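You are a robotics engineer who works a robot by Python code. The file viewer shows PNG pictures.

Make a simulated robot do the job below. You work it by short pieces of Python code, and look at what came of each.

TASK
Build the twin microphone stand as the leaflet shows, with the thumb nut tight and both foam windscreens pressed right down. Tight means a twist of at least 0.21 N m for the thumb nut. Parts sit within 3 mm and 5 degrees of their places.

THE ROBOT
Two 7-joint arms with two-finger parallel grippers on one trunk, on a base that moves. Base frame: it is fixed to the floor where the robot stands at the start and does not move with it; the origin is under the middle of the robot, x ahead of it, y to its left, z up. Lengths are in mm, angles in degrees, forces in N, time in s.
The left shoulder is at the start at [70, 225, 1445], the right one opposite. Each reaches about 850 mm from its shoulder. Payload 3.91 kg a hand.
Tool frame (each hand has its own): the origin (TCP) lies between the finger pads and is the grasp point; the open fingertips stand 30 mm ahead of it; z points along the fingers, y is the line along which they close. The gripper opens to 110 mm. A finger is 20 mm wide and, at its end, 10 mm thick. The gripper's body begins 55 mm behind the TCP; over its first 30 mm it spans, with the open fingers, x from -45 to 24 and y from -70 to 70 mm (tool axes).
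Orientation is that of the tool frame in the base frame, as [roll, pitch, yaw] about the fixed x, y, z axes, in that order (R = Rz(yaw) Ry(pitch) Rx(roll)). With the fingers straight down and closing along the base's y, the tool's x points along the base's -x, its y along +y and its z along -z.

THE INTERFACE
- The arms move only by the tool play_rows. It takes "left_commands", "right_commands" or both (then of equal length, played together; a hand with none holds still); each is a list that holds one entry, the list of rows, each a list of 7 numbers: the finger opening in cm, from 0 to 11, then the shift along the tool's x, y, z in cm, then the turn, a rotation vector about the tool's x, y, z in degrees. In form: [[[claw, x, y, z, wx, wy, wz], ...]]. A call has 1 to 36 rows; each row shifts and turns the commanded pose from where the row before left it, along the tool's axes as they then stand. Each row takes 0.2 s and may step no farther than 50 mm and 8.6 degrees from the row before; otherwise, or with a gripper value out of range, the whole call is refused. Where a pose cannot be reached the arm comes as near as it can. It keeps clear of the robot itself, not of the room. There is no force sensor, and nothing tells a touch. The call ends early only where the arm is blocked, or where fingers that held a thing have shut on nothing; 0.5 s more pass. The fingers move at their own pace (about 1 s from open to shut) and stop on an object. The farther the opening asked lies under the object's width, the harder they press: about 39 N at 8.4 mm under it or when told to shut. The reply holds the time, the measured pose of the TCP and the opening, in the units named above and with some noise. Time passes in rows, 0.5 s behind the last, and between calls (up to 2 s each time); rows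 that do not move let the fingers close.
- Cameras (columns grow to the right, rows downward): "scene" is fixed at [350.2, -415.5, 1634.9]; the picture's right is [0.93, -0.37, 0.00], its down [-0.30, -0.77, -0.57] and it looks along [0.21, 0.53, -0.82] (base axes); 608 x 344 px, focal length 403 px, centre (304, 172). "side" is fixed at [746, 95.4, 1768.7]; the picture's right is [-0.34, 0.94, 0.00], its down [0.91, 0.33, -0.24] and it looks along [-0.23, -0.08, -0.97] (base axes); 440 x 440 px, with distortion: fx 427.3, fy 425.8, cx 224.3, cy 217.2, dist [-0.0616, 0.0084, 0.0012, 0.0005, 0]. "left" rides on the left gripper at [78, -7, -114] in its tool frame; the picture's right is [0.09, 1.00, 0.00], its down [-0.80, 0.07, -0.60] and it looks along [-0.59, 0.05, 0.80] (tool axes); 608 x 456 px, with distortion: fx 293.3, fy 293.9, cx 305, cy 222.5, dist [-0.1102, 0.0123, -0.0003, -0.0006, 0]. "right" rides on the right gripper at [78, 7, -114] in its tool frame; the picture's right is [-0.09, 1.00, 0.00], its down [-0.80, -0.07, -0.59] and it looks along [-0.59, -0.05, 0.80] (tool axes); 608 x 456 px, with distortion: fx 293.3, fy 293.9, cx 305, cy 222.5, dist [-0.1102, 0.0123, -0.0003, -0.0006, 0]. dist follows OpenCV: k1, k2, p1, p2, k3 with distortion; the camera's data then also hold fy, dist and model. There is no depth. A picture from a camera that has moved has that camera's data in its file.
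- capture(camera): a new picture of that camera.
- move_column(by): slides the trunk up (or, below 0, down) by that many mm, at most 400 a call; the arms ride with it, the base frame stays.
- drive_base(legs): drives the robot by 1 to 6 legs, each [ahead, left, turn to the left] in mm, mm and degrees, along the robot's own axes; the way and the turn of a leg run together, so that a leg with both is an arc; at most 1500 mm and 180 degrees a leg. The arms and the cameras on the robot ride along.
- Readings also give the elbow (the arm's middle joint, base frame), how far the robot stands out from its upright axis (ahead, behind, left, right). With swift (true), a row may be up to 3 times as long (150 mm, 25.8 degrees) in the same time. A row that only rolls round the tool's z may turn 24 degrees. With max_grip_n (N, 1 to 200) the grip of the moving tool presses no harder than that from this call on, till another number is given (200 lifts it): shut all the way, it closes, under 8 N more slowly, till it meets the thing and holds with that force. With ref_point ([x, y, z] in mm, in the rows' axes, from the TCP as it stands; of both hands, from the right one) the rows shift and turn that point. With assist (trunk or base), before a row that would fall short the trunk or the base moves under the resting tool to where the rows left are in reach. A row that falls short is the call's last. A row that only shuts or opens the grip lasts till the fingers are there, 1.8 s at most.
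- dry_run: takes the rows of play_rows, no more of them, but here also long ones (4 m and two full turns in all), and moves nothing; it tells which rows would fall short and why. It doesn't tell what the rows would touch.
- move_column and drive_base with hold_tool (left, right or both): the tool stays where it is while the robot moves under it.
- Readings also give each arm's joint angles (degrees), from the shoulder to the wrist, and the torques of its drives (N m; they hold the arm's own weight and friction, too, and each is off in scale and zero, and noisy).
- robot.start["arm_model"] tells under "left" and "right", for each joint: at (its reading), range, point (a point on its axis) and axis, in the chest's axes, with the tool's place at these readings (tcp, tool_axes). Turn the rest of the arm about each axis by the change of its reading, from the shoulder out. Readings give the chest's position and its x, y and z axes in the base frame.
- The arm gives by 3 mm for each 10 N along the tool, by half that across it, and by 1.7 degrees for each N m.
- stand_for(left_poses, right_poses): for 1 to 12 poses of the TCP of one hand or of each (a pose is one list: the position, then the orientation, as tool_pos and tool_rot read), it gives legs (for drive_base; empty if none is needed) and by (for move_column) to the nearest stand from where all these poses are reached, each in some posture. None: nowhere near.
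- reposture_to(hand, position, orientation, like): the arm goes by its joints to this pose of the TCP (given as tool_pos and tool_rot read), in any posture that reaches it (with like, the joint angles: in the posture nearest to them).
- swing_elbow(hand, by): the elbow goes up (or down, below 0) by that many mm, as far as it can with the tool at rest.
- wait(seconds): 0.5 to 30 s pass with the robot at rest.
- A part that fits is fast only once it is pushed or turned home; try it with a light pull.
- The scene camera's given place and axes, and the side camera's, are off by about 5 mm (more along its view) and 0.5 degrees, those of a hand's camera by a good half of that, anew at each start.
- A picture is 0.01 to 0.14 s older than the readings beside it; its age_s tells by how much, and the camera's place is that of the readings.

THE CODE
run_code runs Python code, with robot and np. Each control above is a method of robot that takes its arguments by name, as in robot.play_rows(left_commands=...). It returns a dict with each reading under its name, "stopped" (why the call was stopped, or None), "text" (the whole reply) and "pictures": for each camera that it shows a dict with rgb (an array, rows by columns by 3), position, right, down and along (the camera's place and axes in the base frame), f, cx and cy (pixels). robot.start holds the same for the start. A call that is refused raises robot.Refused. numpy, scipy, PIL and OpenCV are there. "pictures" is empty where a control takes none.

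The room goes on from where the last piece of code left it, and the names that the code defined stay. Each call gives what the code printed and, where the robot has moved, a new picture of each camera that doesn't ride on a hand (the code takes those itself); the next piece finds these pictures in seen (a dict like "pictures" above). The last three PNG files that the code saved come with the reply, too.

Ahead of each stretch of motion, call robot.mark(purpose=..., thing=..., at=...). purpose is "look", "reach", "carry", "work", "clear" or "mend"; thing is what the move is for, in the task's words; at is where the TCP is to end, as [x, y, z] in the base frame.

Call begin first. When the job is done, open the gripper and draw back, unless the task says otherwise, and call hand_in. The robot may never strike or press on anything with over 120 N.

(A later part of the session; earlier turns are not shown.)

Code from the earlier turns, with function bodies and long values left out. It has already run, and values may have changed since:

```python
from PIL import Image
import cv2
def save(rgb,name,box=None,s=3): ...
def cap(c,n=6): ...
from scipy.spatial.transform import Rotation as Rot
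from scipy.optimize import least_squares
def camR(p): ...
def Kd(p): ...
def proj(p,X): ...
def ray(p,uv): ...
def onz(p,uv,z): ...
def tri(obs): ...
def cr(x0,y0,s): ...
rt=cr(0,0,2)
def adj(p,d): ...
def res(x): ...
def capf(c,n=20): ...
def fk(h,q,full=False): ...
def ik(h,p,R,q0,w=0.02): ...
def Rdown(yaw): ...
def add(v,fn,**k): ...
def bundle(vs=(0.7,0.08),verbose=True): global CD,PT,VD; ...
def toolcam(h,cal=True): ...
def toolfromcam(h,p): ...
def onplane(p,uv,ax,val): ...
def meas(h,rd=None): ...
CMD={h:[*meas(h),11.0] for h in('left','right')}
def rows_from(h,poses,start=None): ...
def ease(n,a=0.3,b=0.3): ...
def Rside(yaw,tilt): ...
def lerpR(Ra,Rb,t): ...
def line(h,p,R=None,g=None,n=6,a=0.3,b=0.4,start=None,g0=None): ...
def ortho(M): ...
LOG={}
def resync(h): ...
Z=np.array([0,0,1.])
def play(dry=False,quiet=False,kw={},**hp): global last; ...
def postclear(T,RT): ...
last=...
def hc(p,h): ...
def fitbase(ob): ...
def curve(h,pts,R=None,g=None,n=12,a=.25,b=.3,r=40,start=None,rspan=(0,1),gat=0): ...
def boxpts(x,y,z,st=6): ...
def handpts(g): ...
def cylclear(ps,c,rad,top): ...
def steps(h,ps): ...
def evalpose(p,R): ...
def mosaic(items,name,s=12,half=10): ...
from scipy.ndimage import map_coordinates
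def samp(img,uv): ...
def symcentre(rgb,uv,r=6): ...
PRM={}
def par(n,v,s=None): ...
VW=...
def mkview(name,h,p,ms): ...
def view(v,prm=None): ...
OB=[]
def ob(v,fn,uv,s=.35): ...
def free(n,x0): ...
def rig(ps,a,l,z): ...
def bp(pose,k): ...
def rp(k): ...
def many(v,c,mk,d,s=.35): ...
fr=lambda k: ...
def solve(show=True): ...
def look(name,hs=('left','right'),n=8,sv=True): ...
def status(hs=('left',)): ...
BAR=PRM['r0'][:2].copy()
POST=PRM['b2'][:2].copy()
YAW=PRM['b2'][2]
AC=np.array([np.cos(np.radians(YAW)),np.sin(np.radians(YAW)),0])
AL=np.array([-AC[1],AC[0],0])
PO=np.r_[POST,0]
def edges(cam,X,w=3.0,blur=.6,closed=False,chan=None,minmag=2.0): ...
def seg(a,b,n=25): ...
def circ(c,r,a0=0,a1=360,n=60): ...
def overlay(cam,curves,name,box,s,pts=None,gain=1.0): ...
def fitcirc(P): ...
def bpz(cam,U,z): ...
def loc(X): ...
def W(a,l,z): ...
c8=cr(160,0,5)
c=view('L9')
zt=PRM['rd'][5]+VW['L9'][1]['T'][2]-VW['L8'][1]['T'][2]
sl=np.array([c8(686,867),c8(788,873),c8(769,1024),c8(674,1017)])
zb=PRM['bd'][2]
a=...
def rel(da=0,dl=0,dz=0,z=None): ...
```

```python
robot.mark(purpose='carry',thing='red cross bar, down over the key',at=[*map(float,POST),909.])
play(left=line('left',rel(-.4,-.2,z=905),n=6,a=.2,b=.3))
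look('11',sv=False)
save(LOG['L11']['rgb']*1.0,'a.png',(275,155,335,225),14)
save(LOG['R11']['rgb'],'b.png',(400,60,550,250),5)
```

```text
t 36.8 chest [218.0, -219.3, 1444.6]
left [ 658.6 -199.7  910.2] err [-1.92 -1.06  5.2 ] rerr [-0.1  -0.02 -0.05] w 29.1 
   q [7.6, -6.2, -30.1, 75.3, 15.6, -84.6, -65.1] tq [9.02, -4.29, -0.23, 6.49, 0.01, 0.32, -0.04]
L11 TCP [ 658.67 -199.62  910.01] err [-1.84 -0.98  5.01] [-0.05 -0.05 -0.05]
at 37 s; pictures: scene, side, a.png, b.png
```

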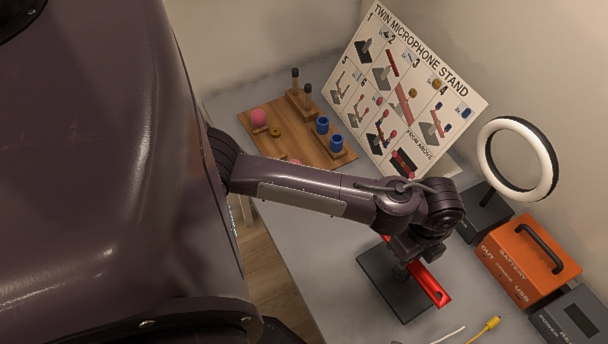

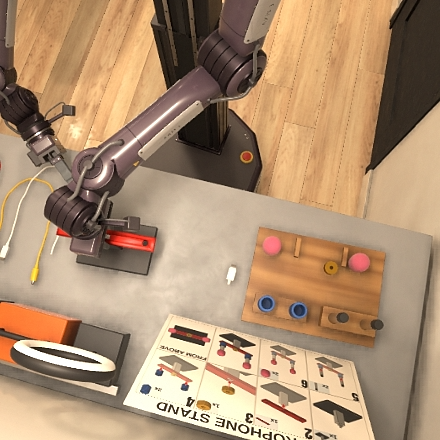

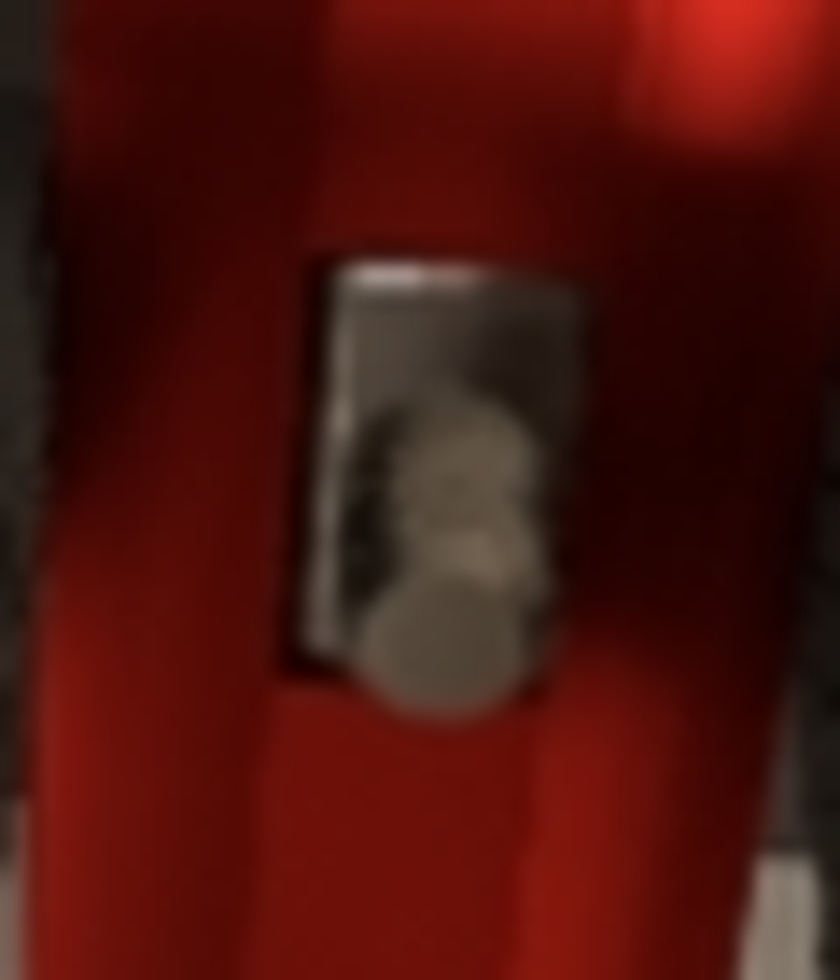

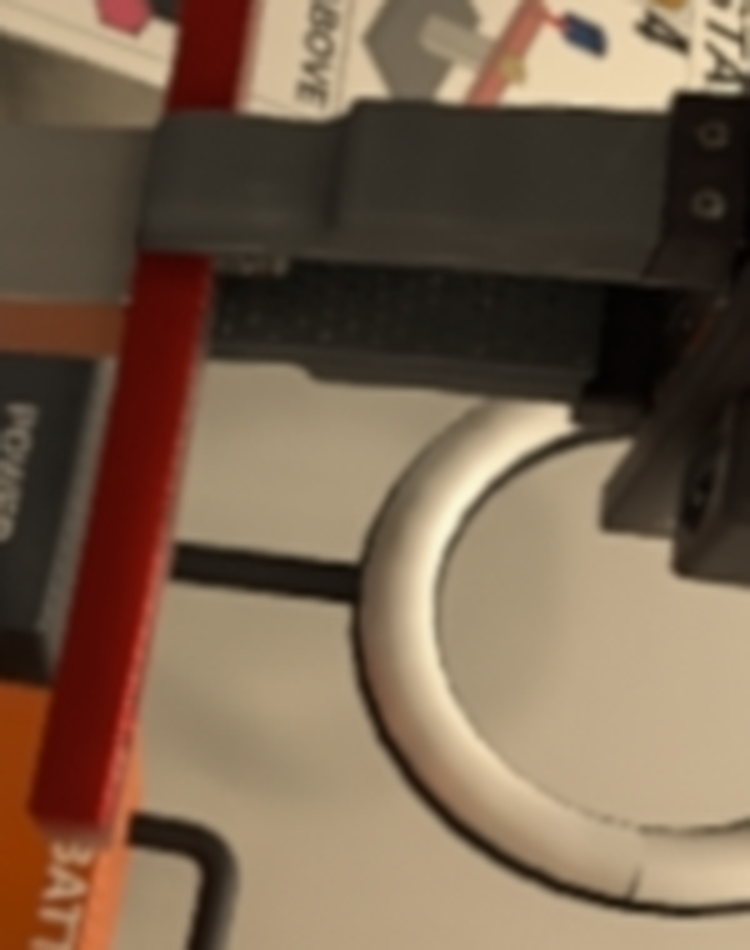

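```python
c=view('L8');nz=PRM['nut'][2]
vx=bpz(c,[c8(*u) for u in [(175,347),(268,362),(338,423),(375,505),(368,587),(322,655),(248,683),(162,670),(92,612),(53,530),(55,445),(100,378)]],nz)
cc=fitcirc(vx);an=np.arctan2(*(vx[:,:2]-cc[:2]).T[::-1]);a0=np.degrees(np.angle(np.exp(12j*an).mean()))/12;print(cc,'vertex angle',a0)
NY=[y for y in a0+15+30*np.arange(12) if 153<y<=183][0];print(NY)
ob('L10',bp('b2','s'),cr(275,155,14)(423,480),.2);ob('L11',bp('b2','s'),cr(275,155,14)(443,648),.3)
NUT=cc[:2].copy()
st=[rel(-.5,0,z=908),CMD['left'][1],4.4]
a=[tuple(st)]+curve('left',[rel(-.5,0,z=965),[*NUT,905],[*NUT,855]],Rdown(NY),n=19,a=.25,b=.3,r=[25,45],start=st,rspan=(.1,.85))
steps('left',a);print(cylclear(a,PRM['micA'],12,903).min(),cylclear(a,np.array([516,337]),22,836).min(),cylclear(a,np.array([546,139]),22,836).min(),cylclear(a,POST,4,903))
if play(dry=True,left=a):
    robot.mark(purpose='reach',thing='thumb nut',at=[*map(float,NUT),855.])
    play(left=a)
look('12')
```

```text
[544.54 280.67  15.02   0.08] vertex angle -12.286109469866645
182.71389053013337
left 20 max mm 39.7992345172499 deg 7.59427453347982
53.0 6.0 52.0 [ 18.  18.  18.  28.  40.  65.  97. 130. 152. 176. 205. 238. 274. 313. 354. 388. 408. 414. 414. 413.]
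every row is in reach
t 41.8 chest [219.2, -216.9, 1444.7]
left [543.4 280.7 854.8] err [-1.14  0.03 -0.2 ] rerr [-0.1  -0.   -0.41] w 44.3 
   q [6.1, -1.8, 48.5, 74.3, 23.3, -75.7, -68.7] tq [6.82, 6.95, -0.93, 8.34, 0.02, -0.12, -0.04]
L12 TCP [543.52 280.94 854.74] err [-1.02  0.28 -0.26] [-0.02 -0.03 -0.35]
at 42 s; pictures: scene, side, left.png, right.png
```

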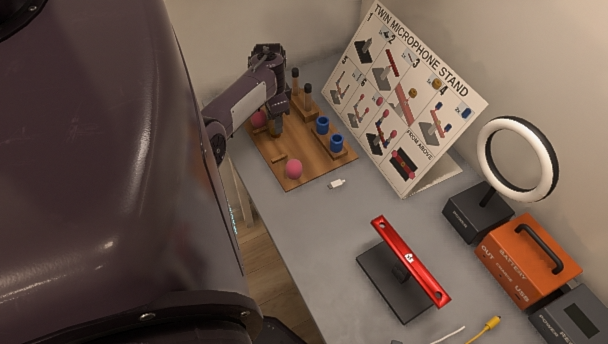

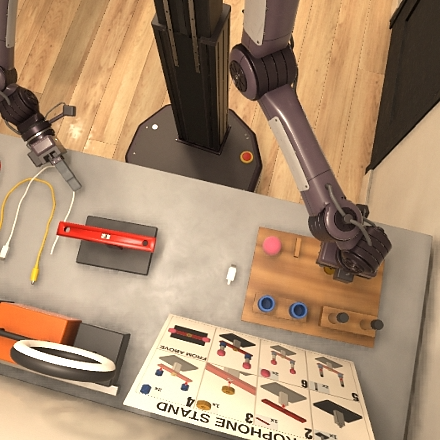

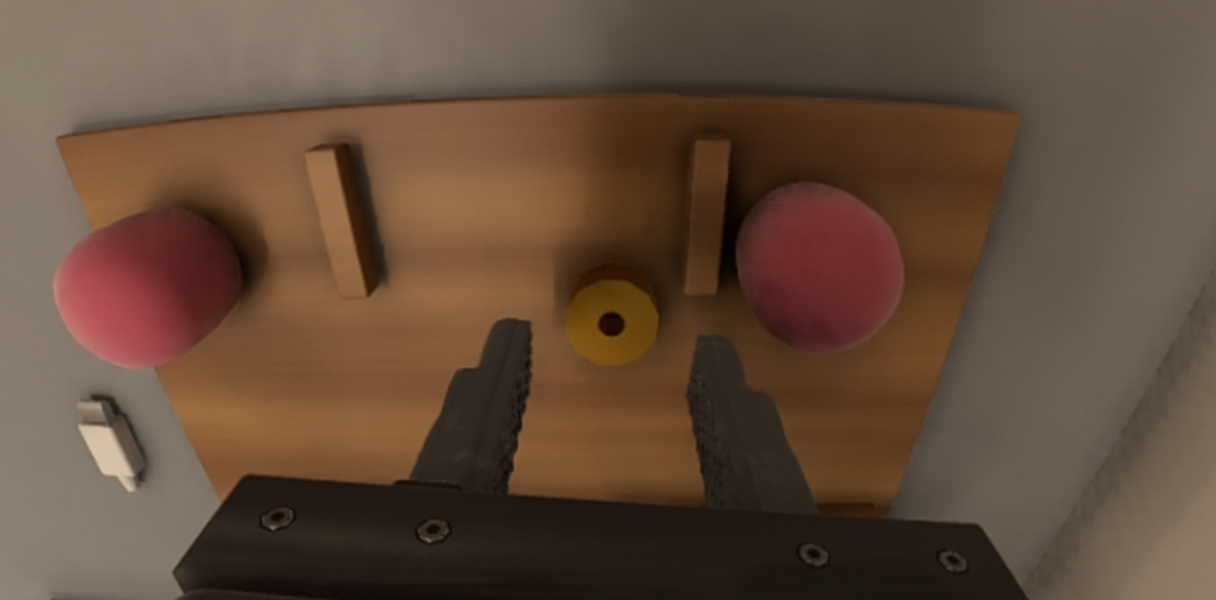

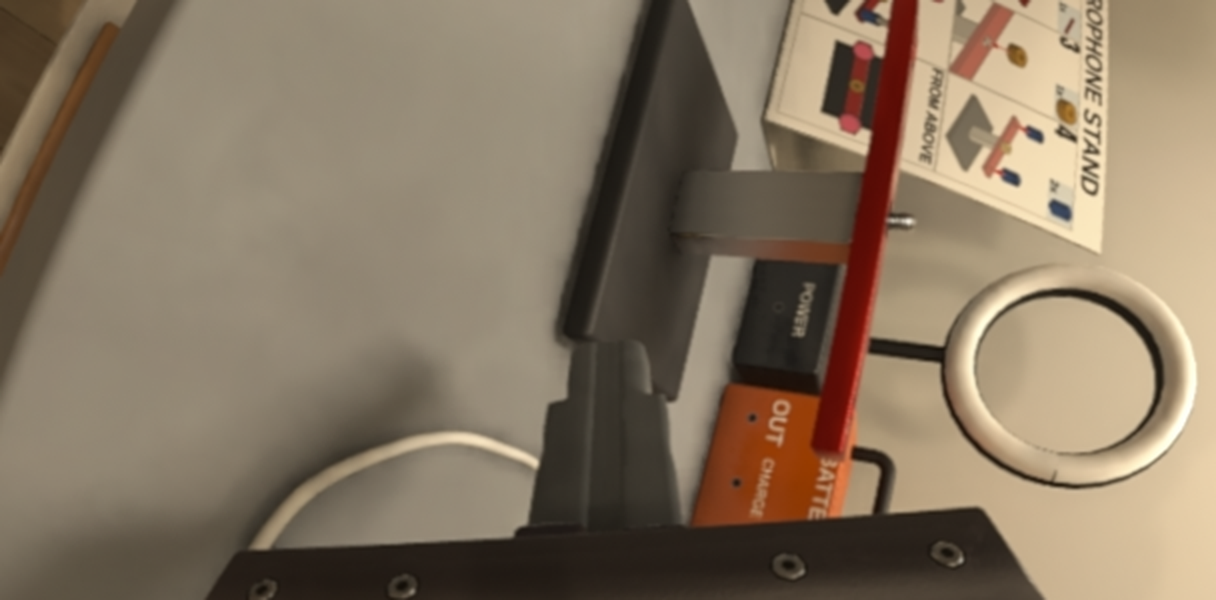

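```python
def holecentre(v,c0,r,w=2.5,a0=0,a1=360,**k):
    c=view(v);c0=np.array(c0,float)
    for i in range(2):
        E=edges(c,circ(c0,r,a0,a1),w=w,**k);f=fitcirc(bpz(c,E,c0[2]));c0[:2]=f[:2];r=f[2]
    return proj(c,c0)[0],f
OB[:]=[o_ for o_ in OB if not(o_[1].n=='nut' and o_[0] in('L3','L8'))]
for v in('L3','L8','L12'):
    uv,f=holecentre(v,PRM['nut'],4.1);print(v,uv,f);ob(v,fr('nut'),uv,.15)
many('L12',rt,fr,{'st-f+':(367,296.5),'tray_n-':(56,138),'tray_n+':(1020,114)},.5)
solve(('c_l','bd','b2','rd','nut','v_L','st','tray'))
c=view('L12');print(bpz(c,[rt(684,293),rt(716,293)],PRM['st-f+'][2]))
print('nut bottom',[ (z,np.linalg.norm(onz(c,rt(613,265),z)[:2]-PRM['nut'][:2])) for z in(784,786,788,790)])
save(LOG['L12']['rgb'],'a.png',(260,70,470,200),7)
```

```text
L3 [233.65  76.9 ] [544.49 280.53   4.17   0.06]
L8 [202.54 104.73] [544.55 280.64   4.22   0.01]
L12 [305.77 162.28] [544.46 280.67   4.12   0.06]
cost 108.92938923842459 326
c_left [-0.14  2.3  -2.54  0.03 -0.16 -0.17] +- [0.25 0.63 0.79 0.09 0.08 0.05]
bd [ 55.99  83.44 793.93  10.65  16.25 878.77   4.89   8.31 889.72 902.28] +- [0.21 0.23 0.74 0.11 0.12 0.7  0.12 0.16 0.72 0.77]
b2 [ 659.27 -200.23    9.79] +- [0.25 0.46 0.15]
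rd [ 14.61 104.52  84.9    5.27   9.12 798.98] +- [0.19 0.21 0.2  0.11 0.14 1.02]
tray_n- [506.51  97.45 785.78] +- [0.48 0.59 1.12]
v_L0 [-0.13 -0.03 -0.14  0.   -0.05  0.03] +- [0.32 0.31 0.33 0.05 0.05 0.05]
tray_n+ [465.5  393.1  785.89] +- [0.47 0.57 1.38]
tray_f+ [681.37 422.87 786.66] +- [0.6  0.69 1.44]
v_L1 [ 0.17  0.12 -0.06  0.02 -0.01  0.  ] +- [0.31 0.31 0.31 0.05 0.05 0.05]
tray_f- [722.28 127.58 787.14] +- [0.57 0.55 1.33]
nut [544.65 280.67 801.83] +- [0.31 0.3  1.02]
v_L3 [-0.06 -0.09  0.02 -0.01  0.02 -0.02] +- [0.28 0.27 0.28 0.05 0.05 0.05]
st-f+ [546.35 202.15 797.62] +- [0.35 0.44 1.09]
v_L8 [ 0.15  0.16  0.02 -0.01  0.02 -0.01] +- [0.27 0.27 0.28 0.06 0.06 0.06]
v_L9 [-0.19  0.03  0.16 -0.02 -0.02 -0.02] +- [0.32 0.32 0.34 0.06 0.06 0.06]
v_L10 [ 0.35 -0.25 -0.03  0.02  0.03  0.  ] +- [0.27 0.25 0.35 0.06 0.06 0.06]
v_L11 [ 0.1  -0.26 -0.02  0.02  0.01  0.  ] +- [0.26 0.26 0.35 0.06 0.06 0.06]
v_L12 [-0.15  0.12  0.25 -0.02 -0.   -0.02] +- [0.28 0.28 0.32 0.06 0.05 0.06]
L0 {'barn+': [-0.4, 1.8]}
R0 {'micA': [1.4, 0.6], 'b0bn-': [-1.3, 0.3]}
R1 {'b0bn+': [0.5, -1.5]}
R6 {'b2pn+': [-0.2, 2.1]}
[[532.92 301.95 797.62]
 [531.5  311.89 797.62]]
nut bottom [(784, np.float64(12.973907432549915)), (786, np.float64(13.676495424390234)), (788, np.float64(14.379123069631538)), (790, np.float64(15.081784826176994))]
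at 42 s; pictures: a.png
```

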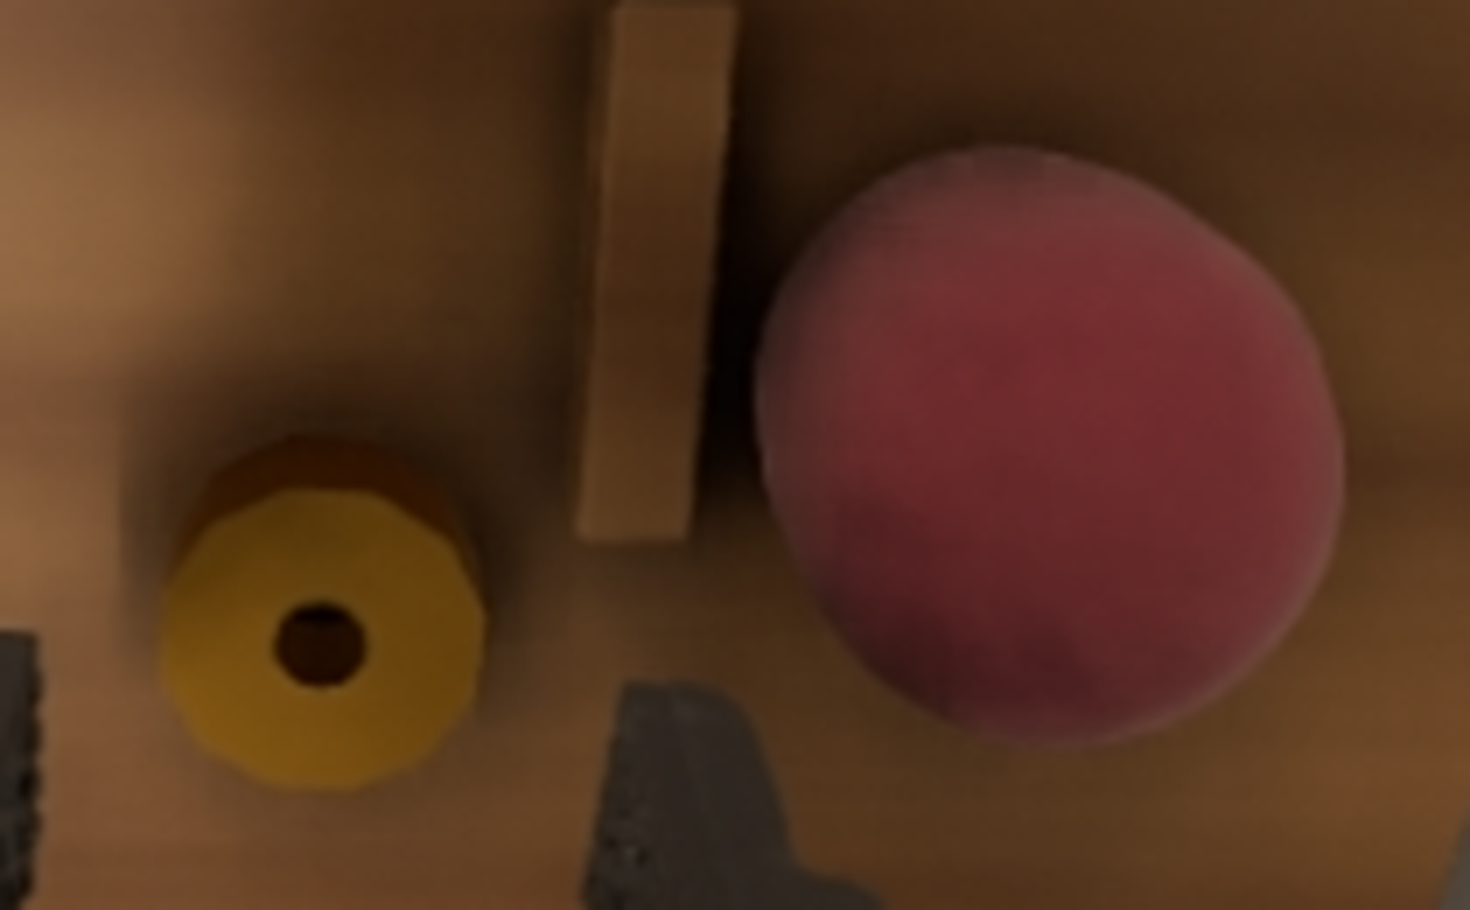

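```python
NUT=PRM['nut'][:2].copy()
a=curve('left',[[NUT[0]+2.2,NUT[1]-.2,828],[NUT[0]+.9,NUT[1]-.1,819.8]],Rdown(NY+.2),3.8,n=5,a=.25,b=.55,r=4);a+=[(a[-1][0],a[-1][1],0.0)]
robot.mark(purpose='reach',thing='thumb nut',at=[*map(float,NUT),820.5])
play(left=a)
look('13',('left',))
uv,f=holecentre('L13',PRM['nut'],4.1);q=VW['L13'][1];NT=q['R'].T@(np.r_[f[:2],PRM['nut'][2]]-q['T']);print(uv,f,'nut in tool',NT)
```

```text
t 43.8 chest [219.2, -216.9, 1444.7]
left [545.5 280.2 820.6] err [-0.05 -0.37  0.8 ] rerr [-0.1  -0.01 -0.01] w 26.8 
   q [8.6, -0.8, 51.1, 65.9, 20.7, -69.5, -67.5] tq [7.27, 6.73, -1.03, 7.74, -0.03, -0.09, -0.08]
L13 TCP [545.21 280.31 820.6 ] err [-0.34 -0.25  0.8 ] [-0.05  0.04  0.03]
[306.02 188.33] [545.22 280.25   4.15   0.01] nut in tool [-0.02 -0.05 18.77]
at 44 s; pictures: scene, side, left.png
```

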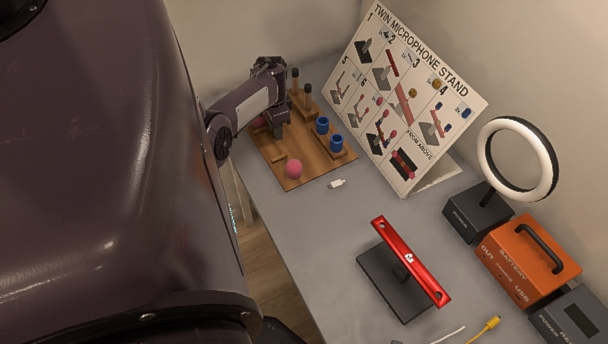

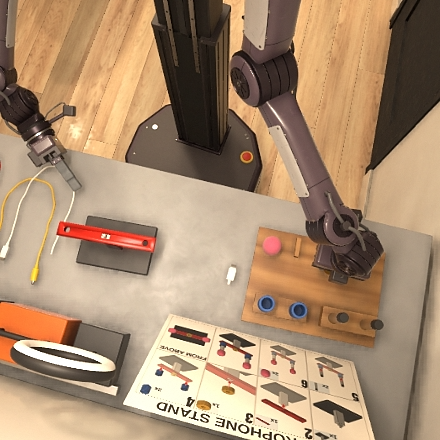

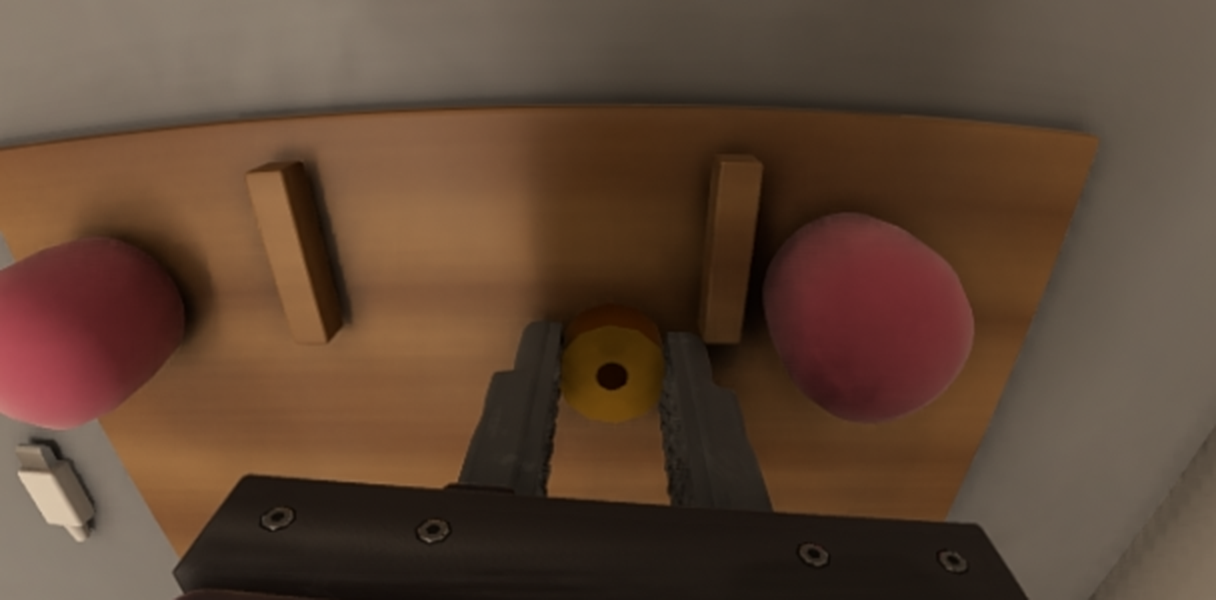

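```python
POST=PRM['b2'][:2].copy();PO=np.r_[POST,0]
OFF=np.array([1.2,.5])
a=curve('left',[[*CMD['left'][0][:2],880],[585,110,975],[*(POST+OFF),992],[*(POST+OFF),976]],Rdown(318),n=22,a=.2,b=.25,r=[35,80,15],rspan=(.02,1))
steps('left',a)
if play(dry=True,left=a):
    robot.mark(purpose='carry',thing='thumb nut, onto the stud',at=[*map(float,POST),976.])
    play(left=a)
look('14')
print([l for l in last['text'].split('\n') if 'allow' in l])
save(LOG['L14']['rgb'],'a.png',(265,110,355,220),10)
```

```text
left 22 max mm 32.39243960758764 deg 7.704637486355863
every row is in reach
t 49.6 chest [220.8, -219.6, 1445.1]
left [ 658.5 -201.4  977.5] err [-1.97 -1.67  1.5 ] rerr [ 0.15 -0.13 -0.2 ] w 26.8 
   q [12.2, -3.6, -40.5, 83.1, 47.2, -96.8, 131.0] tq [10.57, -5.36, 0.43, 7.94, -0.04, -0.01, -0.07]
L14 TCP [ 658.48 -201.07  977.27] err [-1.99 -1.34  1.27] [ 0.11 -0.11 -0.22]
["left joints allow a turn about the tool's z of: [180.0, -70.0]"]
at 50 s; pictures: scene, side, left.png, right.png, a.png
```

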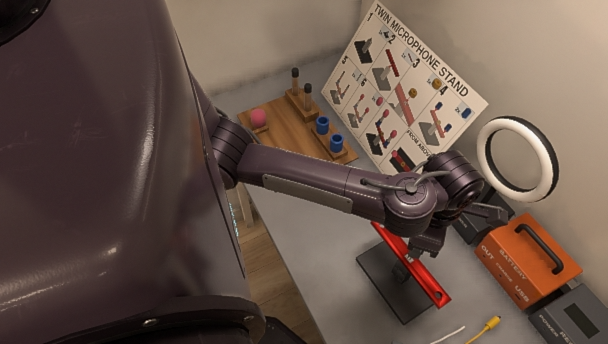

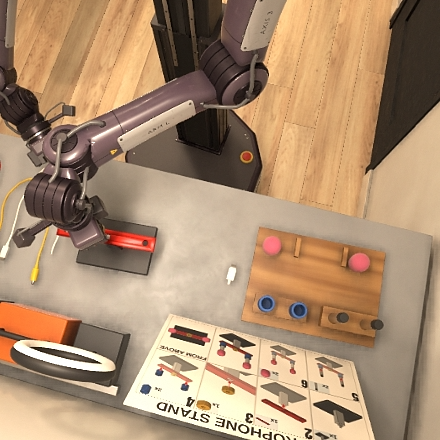

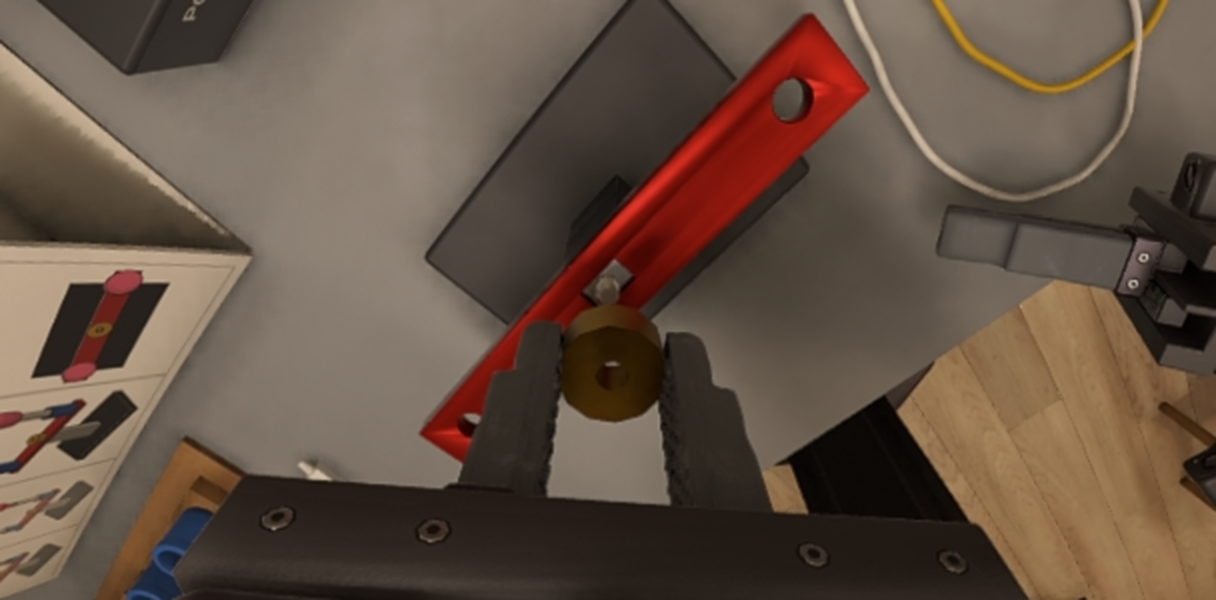

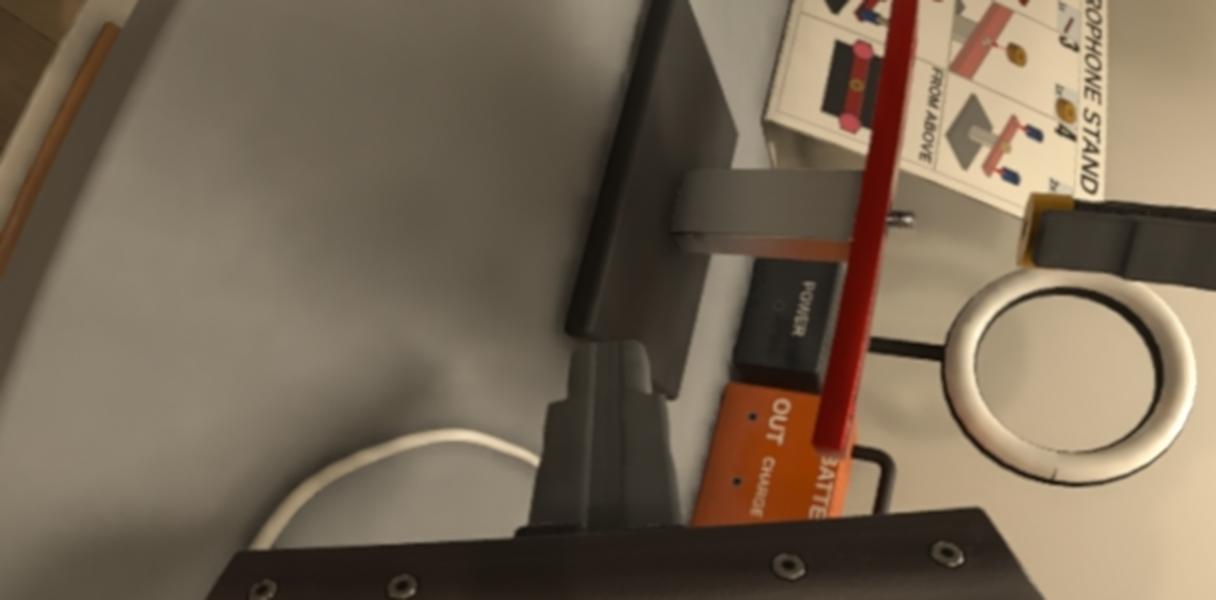

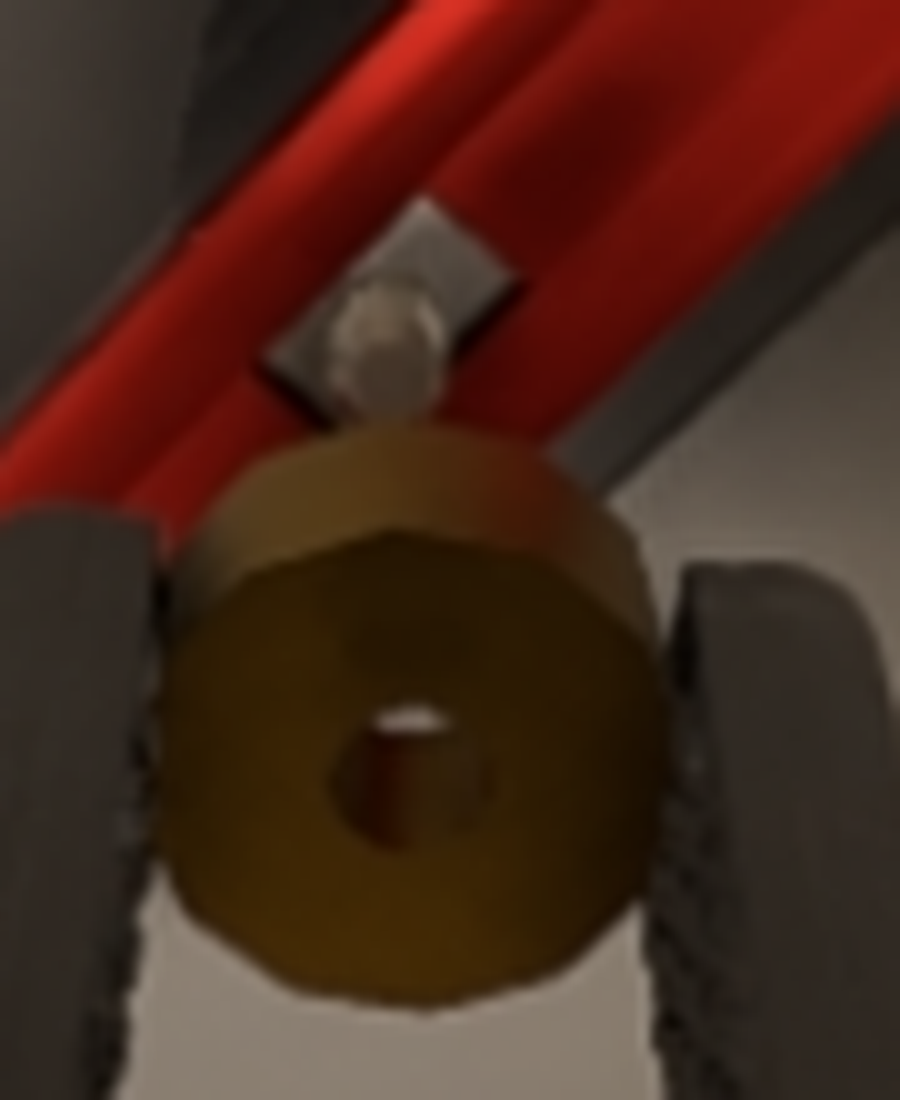

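```python
c14=cr(265,110,10)
many('L14',c14,lambda k:bp('b2',k),{'s':(385,379),'kf-':(422,195),'kn-':(516,275),'kf+':(264,357)},.3)
many('L14',rt,lambda k:bp('b2',k),{'bf+':(424,258),'bn-':(810,168)},.7)
par('r1',[658.7,-200.2,9.9,891],[5,5,3,3])
def rp1(k):
    def f(p):
        q=dict(p);q['r0']=p['r1'][:3];X=rp(k)(q);X[2]=p['r1'][3];return X
    f.n='bar1'+k;return f
many('L14',rt,rp1,{'f-':(811,14),'n-':(869.5,88.5),'f+':(420,434)},.4)
uv,f=holecentre('L14',rp1('h-')(PRM),6,w=3,chan=[1,-1,0]);print(uv,f);ob('L14',rp1('h-'),rt(792,100),.4)
many('L11',cr(275,155,14),rp1,{'sn+':(318,258),'sf+':(586,272),'sf-':(543,696),'sn-':(276,675)},.3)
solve(('c_l','bd','b2','r1','nut','v_L1'))
s_=bp('b2','s')(PRM);print('stud by L14',onz(view('L14',{'c_left':PRM['c_left']}),c14(385,379),s_[2]))
tc=view('Tleft');print('nut in tool',onplane(tc,[306.02,188.33],2,VW['L13'][1]['T'][2]-PRM['nut'][2]))
r=robot.dry_run(left_commands=[[[0,0,0,4.4,0,0,0]]+[[0,0,0,0,0,0,20]]*17]);print(r['text'])
```

```text
[396.24  50.33] [ 673.29 -282.37    6.47    0.06]
cost 121.3588147916946 354
c_left [-0.14  1.93 -3.02 -0.03 -0.12 -0.17] +- [0.24 0.53 0.71 0.09 0.08 0.05]
bd [ 56.03  83.51 793.8   10.67  16.27 878.81   4.73   8.42 889.88 902.09] +- [0.19 0.22 0.71 0.11 0.12 0.67 0.09 0.11 0.69 0.74]
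b2 [ 659.27 -199.82    9.82] +- [0.21 0.27 0.14]
v_L1 [ 0.25  0.16 -0.01  0.01 -0.01  0.02] +- [0.32 0.31 0.31 0.05 0.05 0.05]
nut [544.48 280.9  801.89] +- [0.28 0.27 0.9 ]
v_L10 [ 0.36 -0.38 -0.04  0.03  0.03  0.  ] +- [0.27 0.27 0.35 0.06 0.06 0.06]
v_L11 [ 0.12 -0.45 -0.04  0.03  0.01  0.  ] +- [0.26 0.27 0.35 0.06 0.06 0.06]
v_L12 [-0.04  0.24  0.3  -0.03  0.01 -0.02] +- [0.26 0.29 0.33 0.06 0.05 0.06]
v_L14 [ 0.24  0.02 -0.3  -0.01  0.02  0.01] +- [0.29 0.31 0.34 0.06 0.06 0.06]
r1 [ 658.75 -199.64   10.03  890.76] +- [0.23 0.32 0.13 0.78]
L0 {'barn+': [-0.4, 1.8]}
R0 {'micA': [1.4, 0.6], 'b0bn-': [-1.2, 0.2]}
R1 {'b0bn+': [0.5, -1.5]}
R6 {'b2qf+': [0.4, -1.8], 'b2pn+': [-0.1, 2.1]}
stud by L14 [ 659.63 -199.53  902.09]
nut in tool [ 0.33  0.02 18.71]
every row is in reach
at 50 s; pictures: scene, side
```

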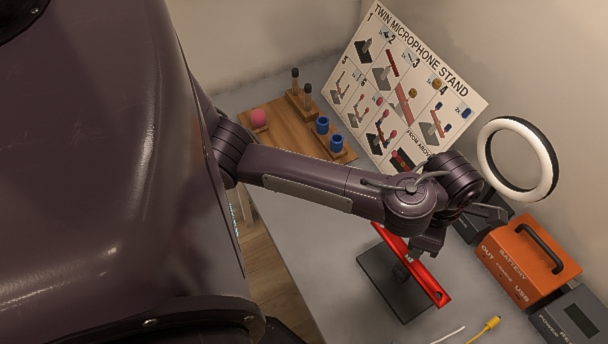

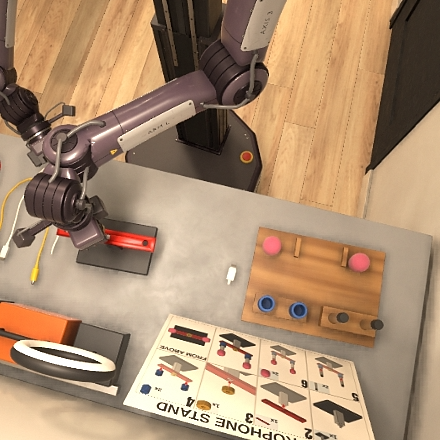

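```python
p=CMD['left'][0]+[.8,1.7,0];p[2]=936
play(left=line('left',p,n=5,a=.25,b=.6))
look('15',sv=False)
save(LOG['R15']['rgb'],'a.png',(425,80,505,145),14)
```

```text
t 51.6 chest [220.7, -219.8, 1445.1]
left [ 659.9 -199.8  937.6] err [-1.37 -1.77  1.6 ] rerr [ 0.15 -0.13 -0.2 ] w 26.8 
   q [9.5, -7.9, -34.7, 76.6, 44.9, -88.3, 128.1] tq [10.04, -5.56, 0.0, 8.56, -0.12, -0.16, -0.11]
L15 TCP [ 659.84 -199.57  937.7 ] err [-1.42 -1.54  1.7 ] [ 0.11 -0.1  -0.22]
at 52 s; pictures: scene, side, a.png
```

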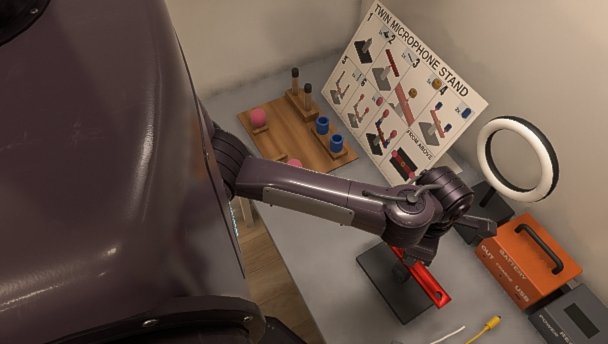

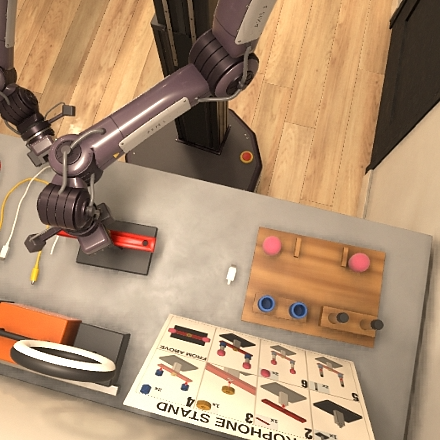

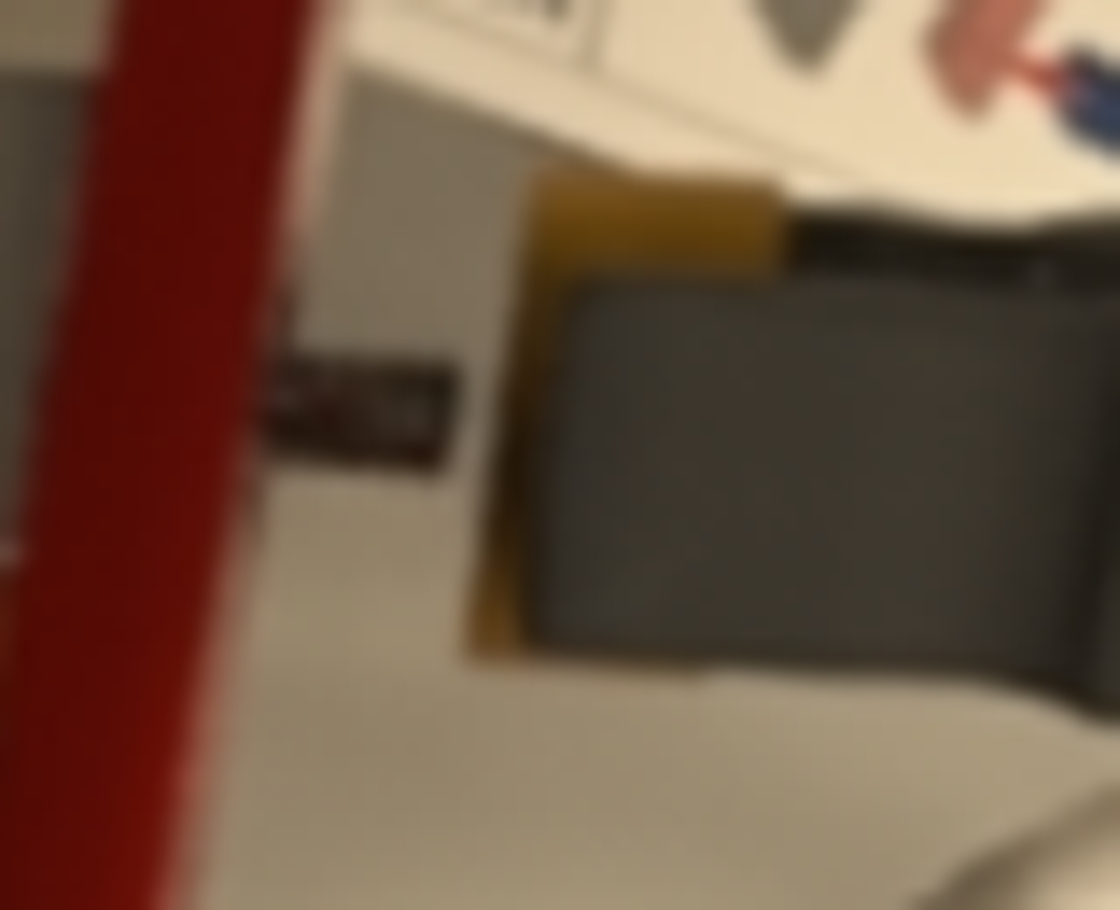

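```python
p=CMD['left'][0]+[-.45,-.2,-7.5]
play(left=line('left',p,n=4,a=.25,b=.4))
look('16',sv=False)
save(LOG['R16']['rgb'],'a.png',(425,80,505,145),14)
```

```text
t 52.7 chest [221.5, -220.9, 1444.5]
left [ 658.7 -198.7  930.8] err [-2.12 -0.47  2.3 ] rerr [ 0.07 -0.07 -0.3 ] w 26.8 
   q [8.4, -7.6, -33.4, 76.8, 37.5, -87.3, 134.1] tq [9.21, -4.05, -0.23, 8.49, 0.2, -0.26, -0.03]
L16 TCP [ 658.78 -198.77  930.82] err [-2.04 -0.54  2.32] [ 0.07 -0.05 -0.28]
at 53 s; pictures: scene, side, a.png
```

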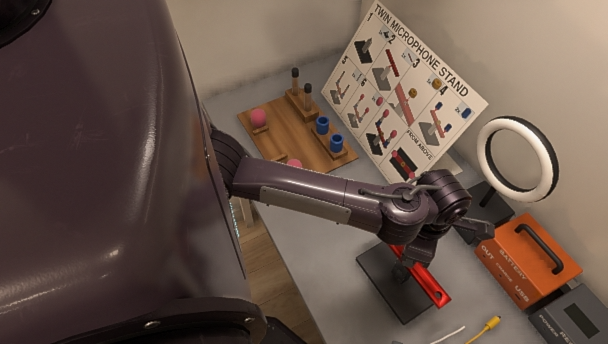

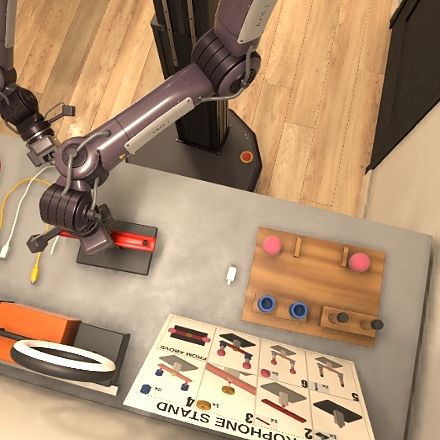

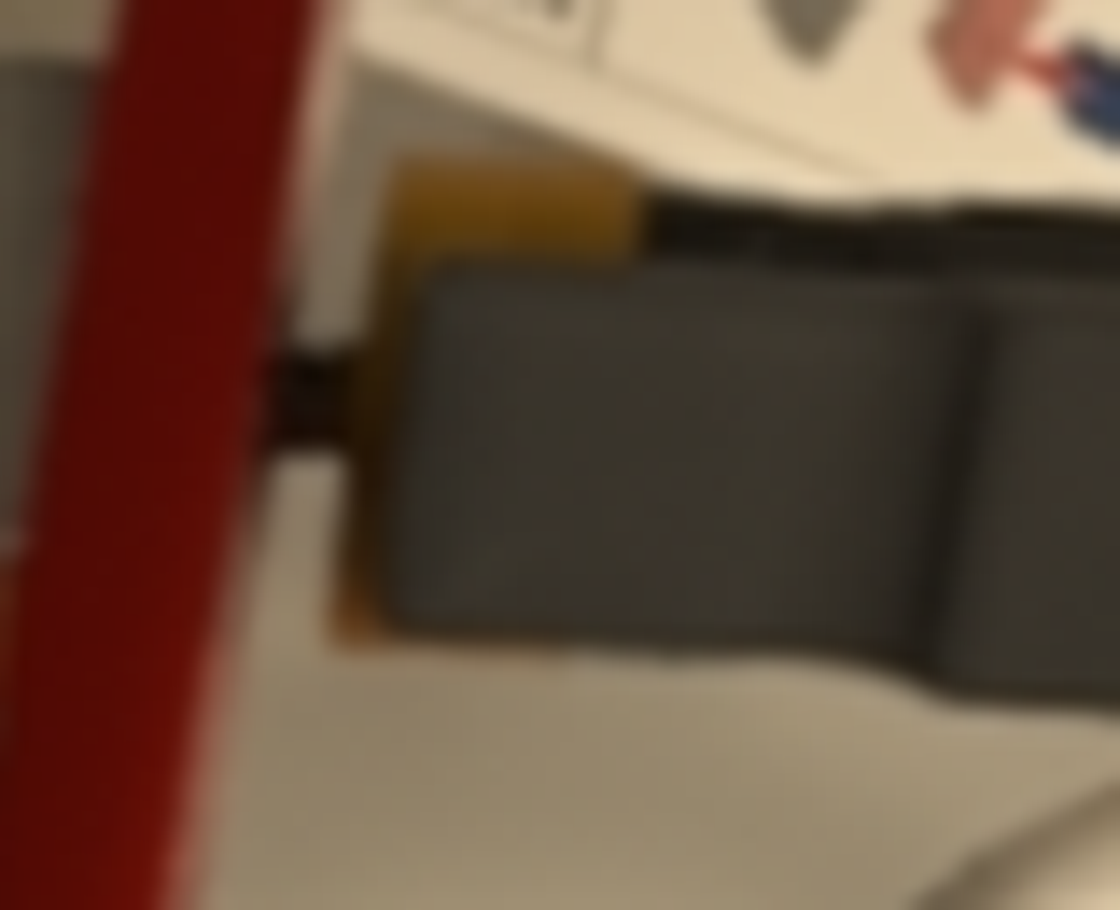

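```python
def turn(deg,dz=0,n=None,g=None,a=.2,b=.25,start=None,dxy=(0,0)):
    p0,R0,g0=start or CMD['left'];g=g0 if g is None else g
    if n is None:
        n=1
        while np.diff(np.r_[0,ease(n,a,b)]).max()*abs(deg)>23.5: n+=1
    return [(p0+np.r_[dxy,dz]*t,Rot.from_euler('z',-deg*t,degrees=True).as_matrix()@R0,g) for t in ease(n,a,b)]
robot.mark(purpose='work',thing='thumb nut, screw it down',at=[*map(float,POST),925.])
a=line('left',CMD['left'][0]+[0.2,-.2,-3],n=2)
a+=turn(40,0,n=3,start=a[-1])
play(left=a)
def nutlook(n):
    look(n,sv=False)
    A=np.array(Image.fromarray(LOG['R'+n]['rgb']).crop((425,80,485,140)).resize((720,720),Image.LANCZOS))
    B=np.array(Image.fromarray(LOG['L'+n]['rgb']).crop((245,125,365,245)).resize((720,720),Image.LANCZOS))
    save(np.hstack([A,B]),'a.png',None,1)
nutlook('17')
```

```text
t 54.0 chest [219.8, -219.5, 1443.7]
left [ 659.  -198.5  930.6] err [-2.02 -0.07  5.1 ] rerr [ 0.01 -0.1   0.1 ] w 27.4 
   q [7.7, -5.5, -31.6, 78.7, 19.4, -87.9, 110.4] tq [7.11, -3.86, -0.15, 6.61, -0.2, -0.11, -0.12]
L17 TCP [ 658.89 -198.54  930.52] err [-2.12 -0.11  5.02] [-0.   -0.02  0.05]
at 54 s; pictures: scene, side, a.png
```

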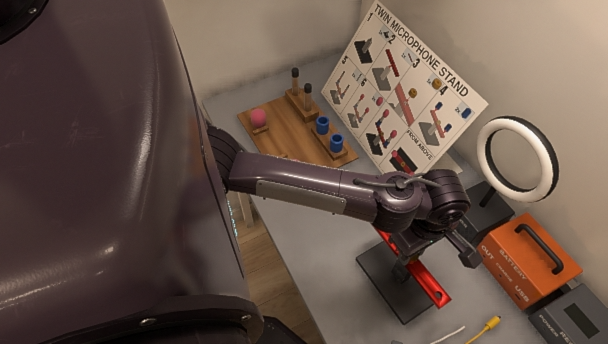

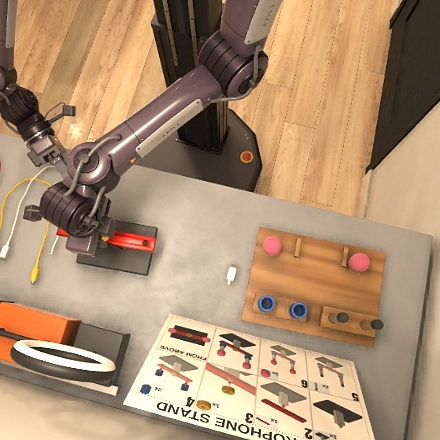

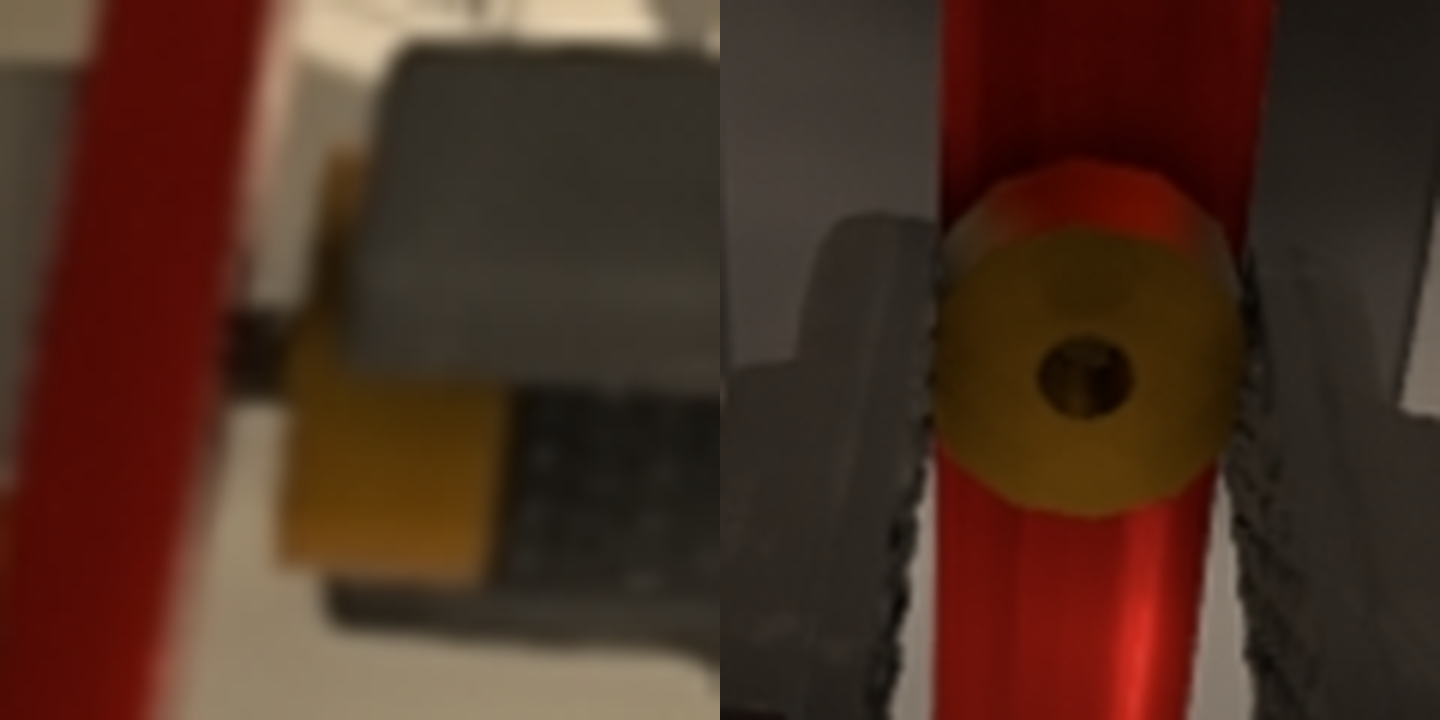

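```python
a=turn(265,-0.5,dxy=(-.2,0));steps('left',a)
play(left=a)
nutlook('18')
```

```text
left 14 max mm 0.04710252861423489 deg 23.17880794701992
t 57.0 chest [218.6, -220.1, 1444.8]
left [ 659.5 -200.1  927.9] err [-1.32 -1.67  2.9 ] rerr [-0.14  0.17  0.  ] w 27.4 
   q [35.3, 7.6, -52.2, 64.5, -78.2, -57.6, -46.4] tq [12.98, -0.45, 3.37, 4.89, -0.14, -0.25, -0.11]
L18 TCP [ 659.56 -199.97  927.78] err [-1.26 -1.53  2.78] [-0.1   0.07 -0.  ]
at 57 s; pictures: scene, side, a.png
```

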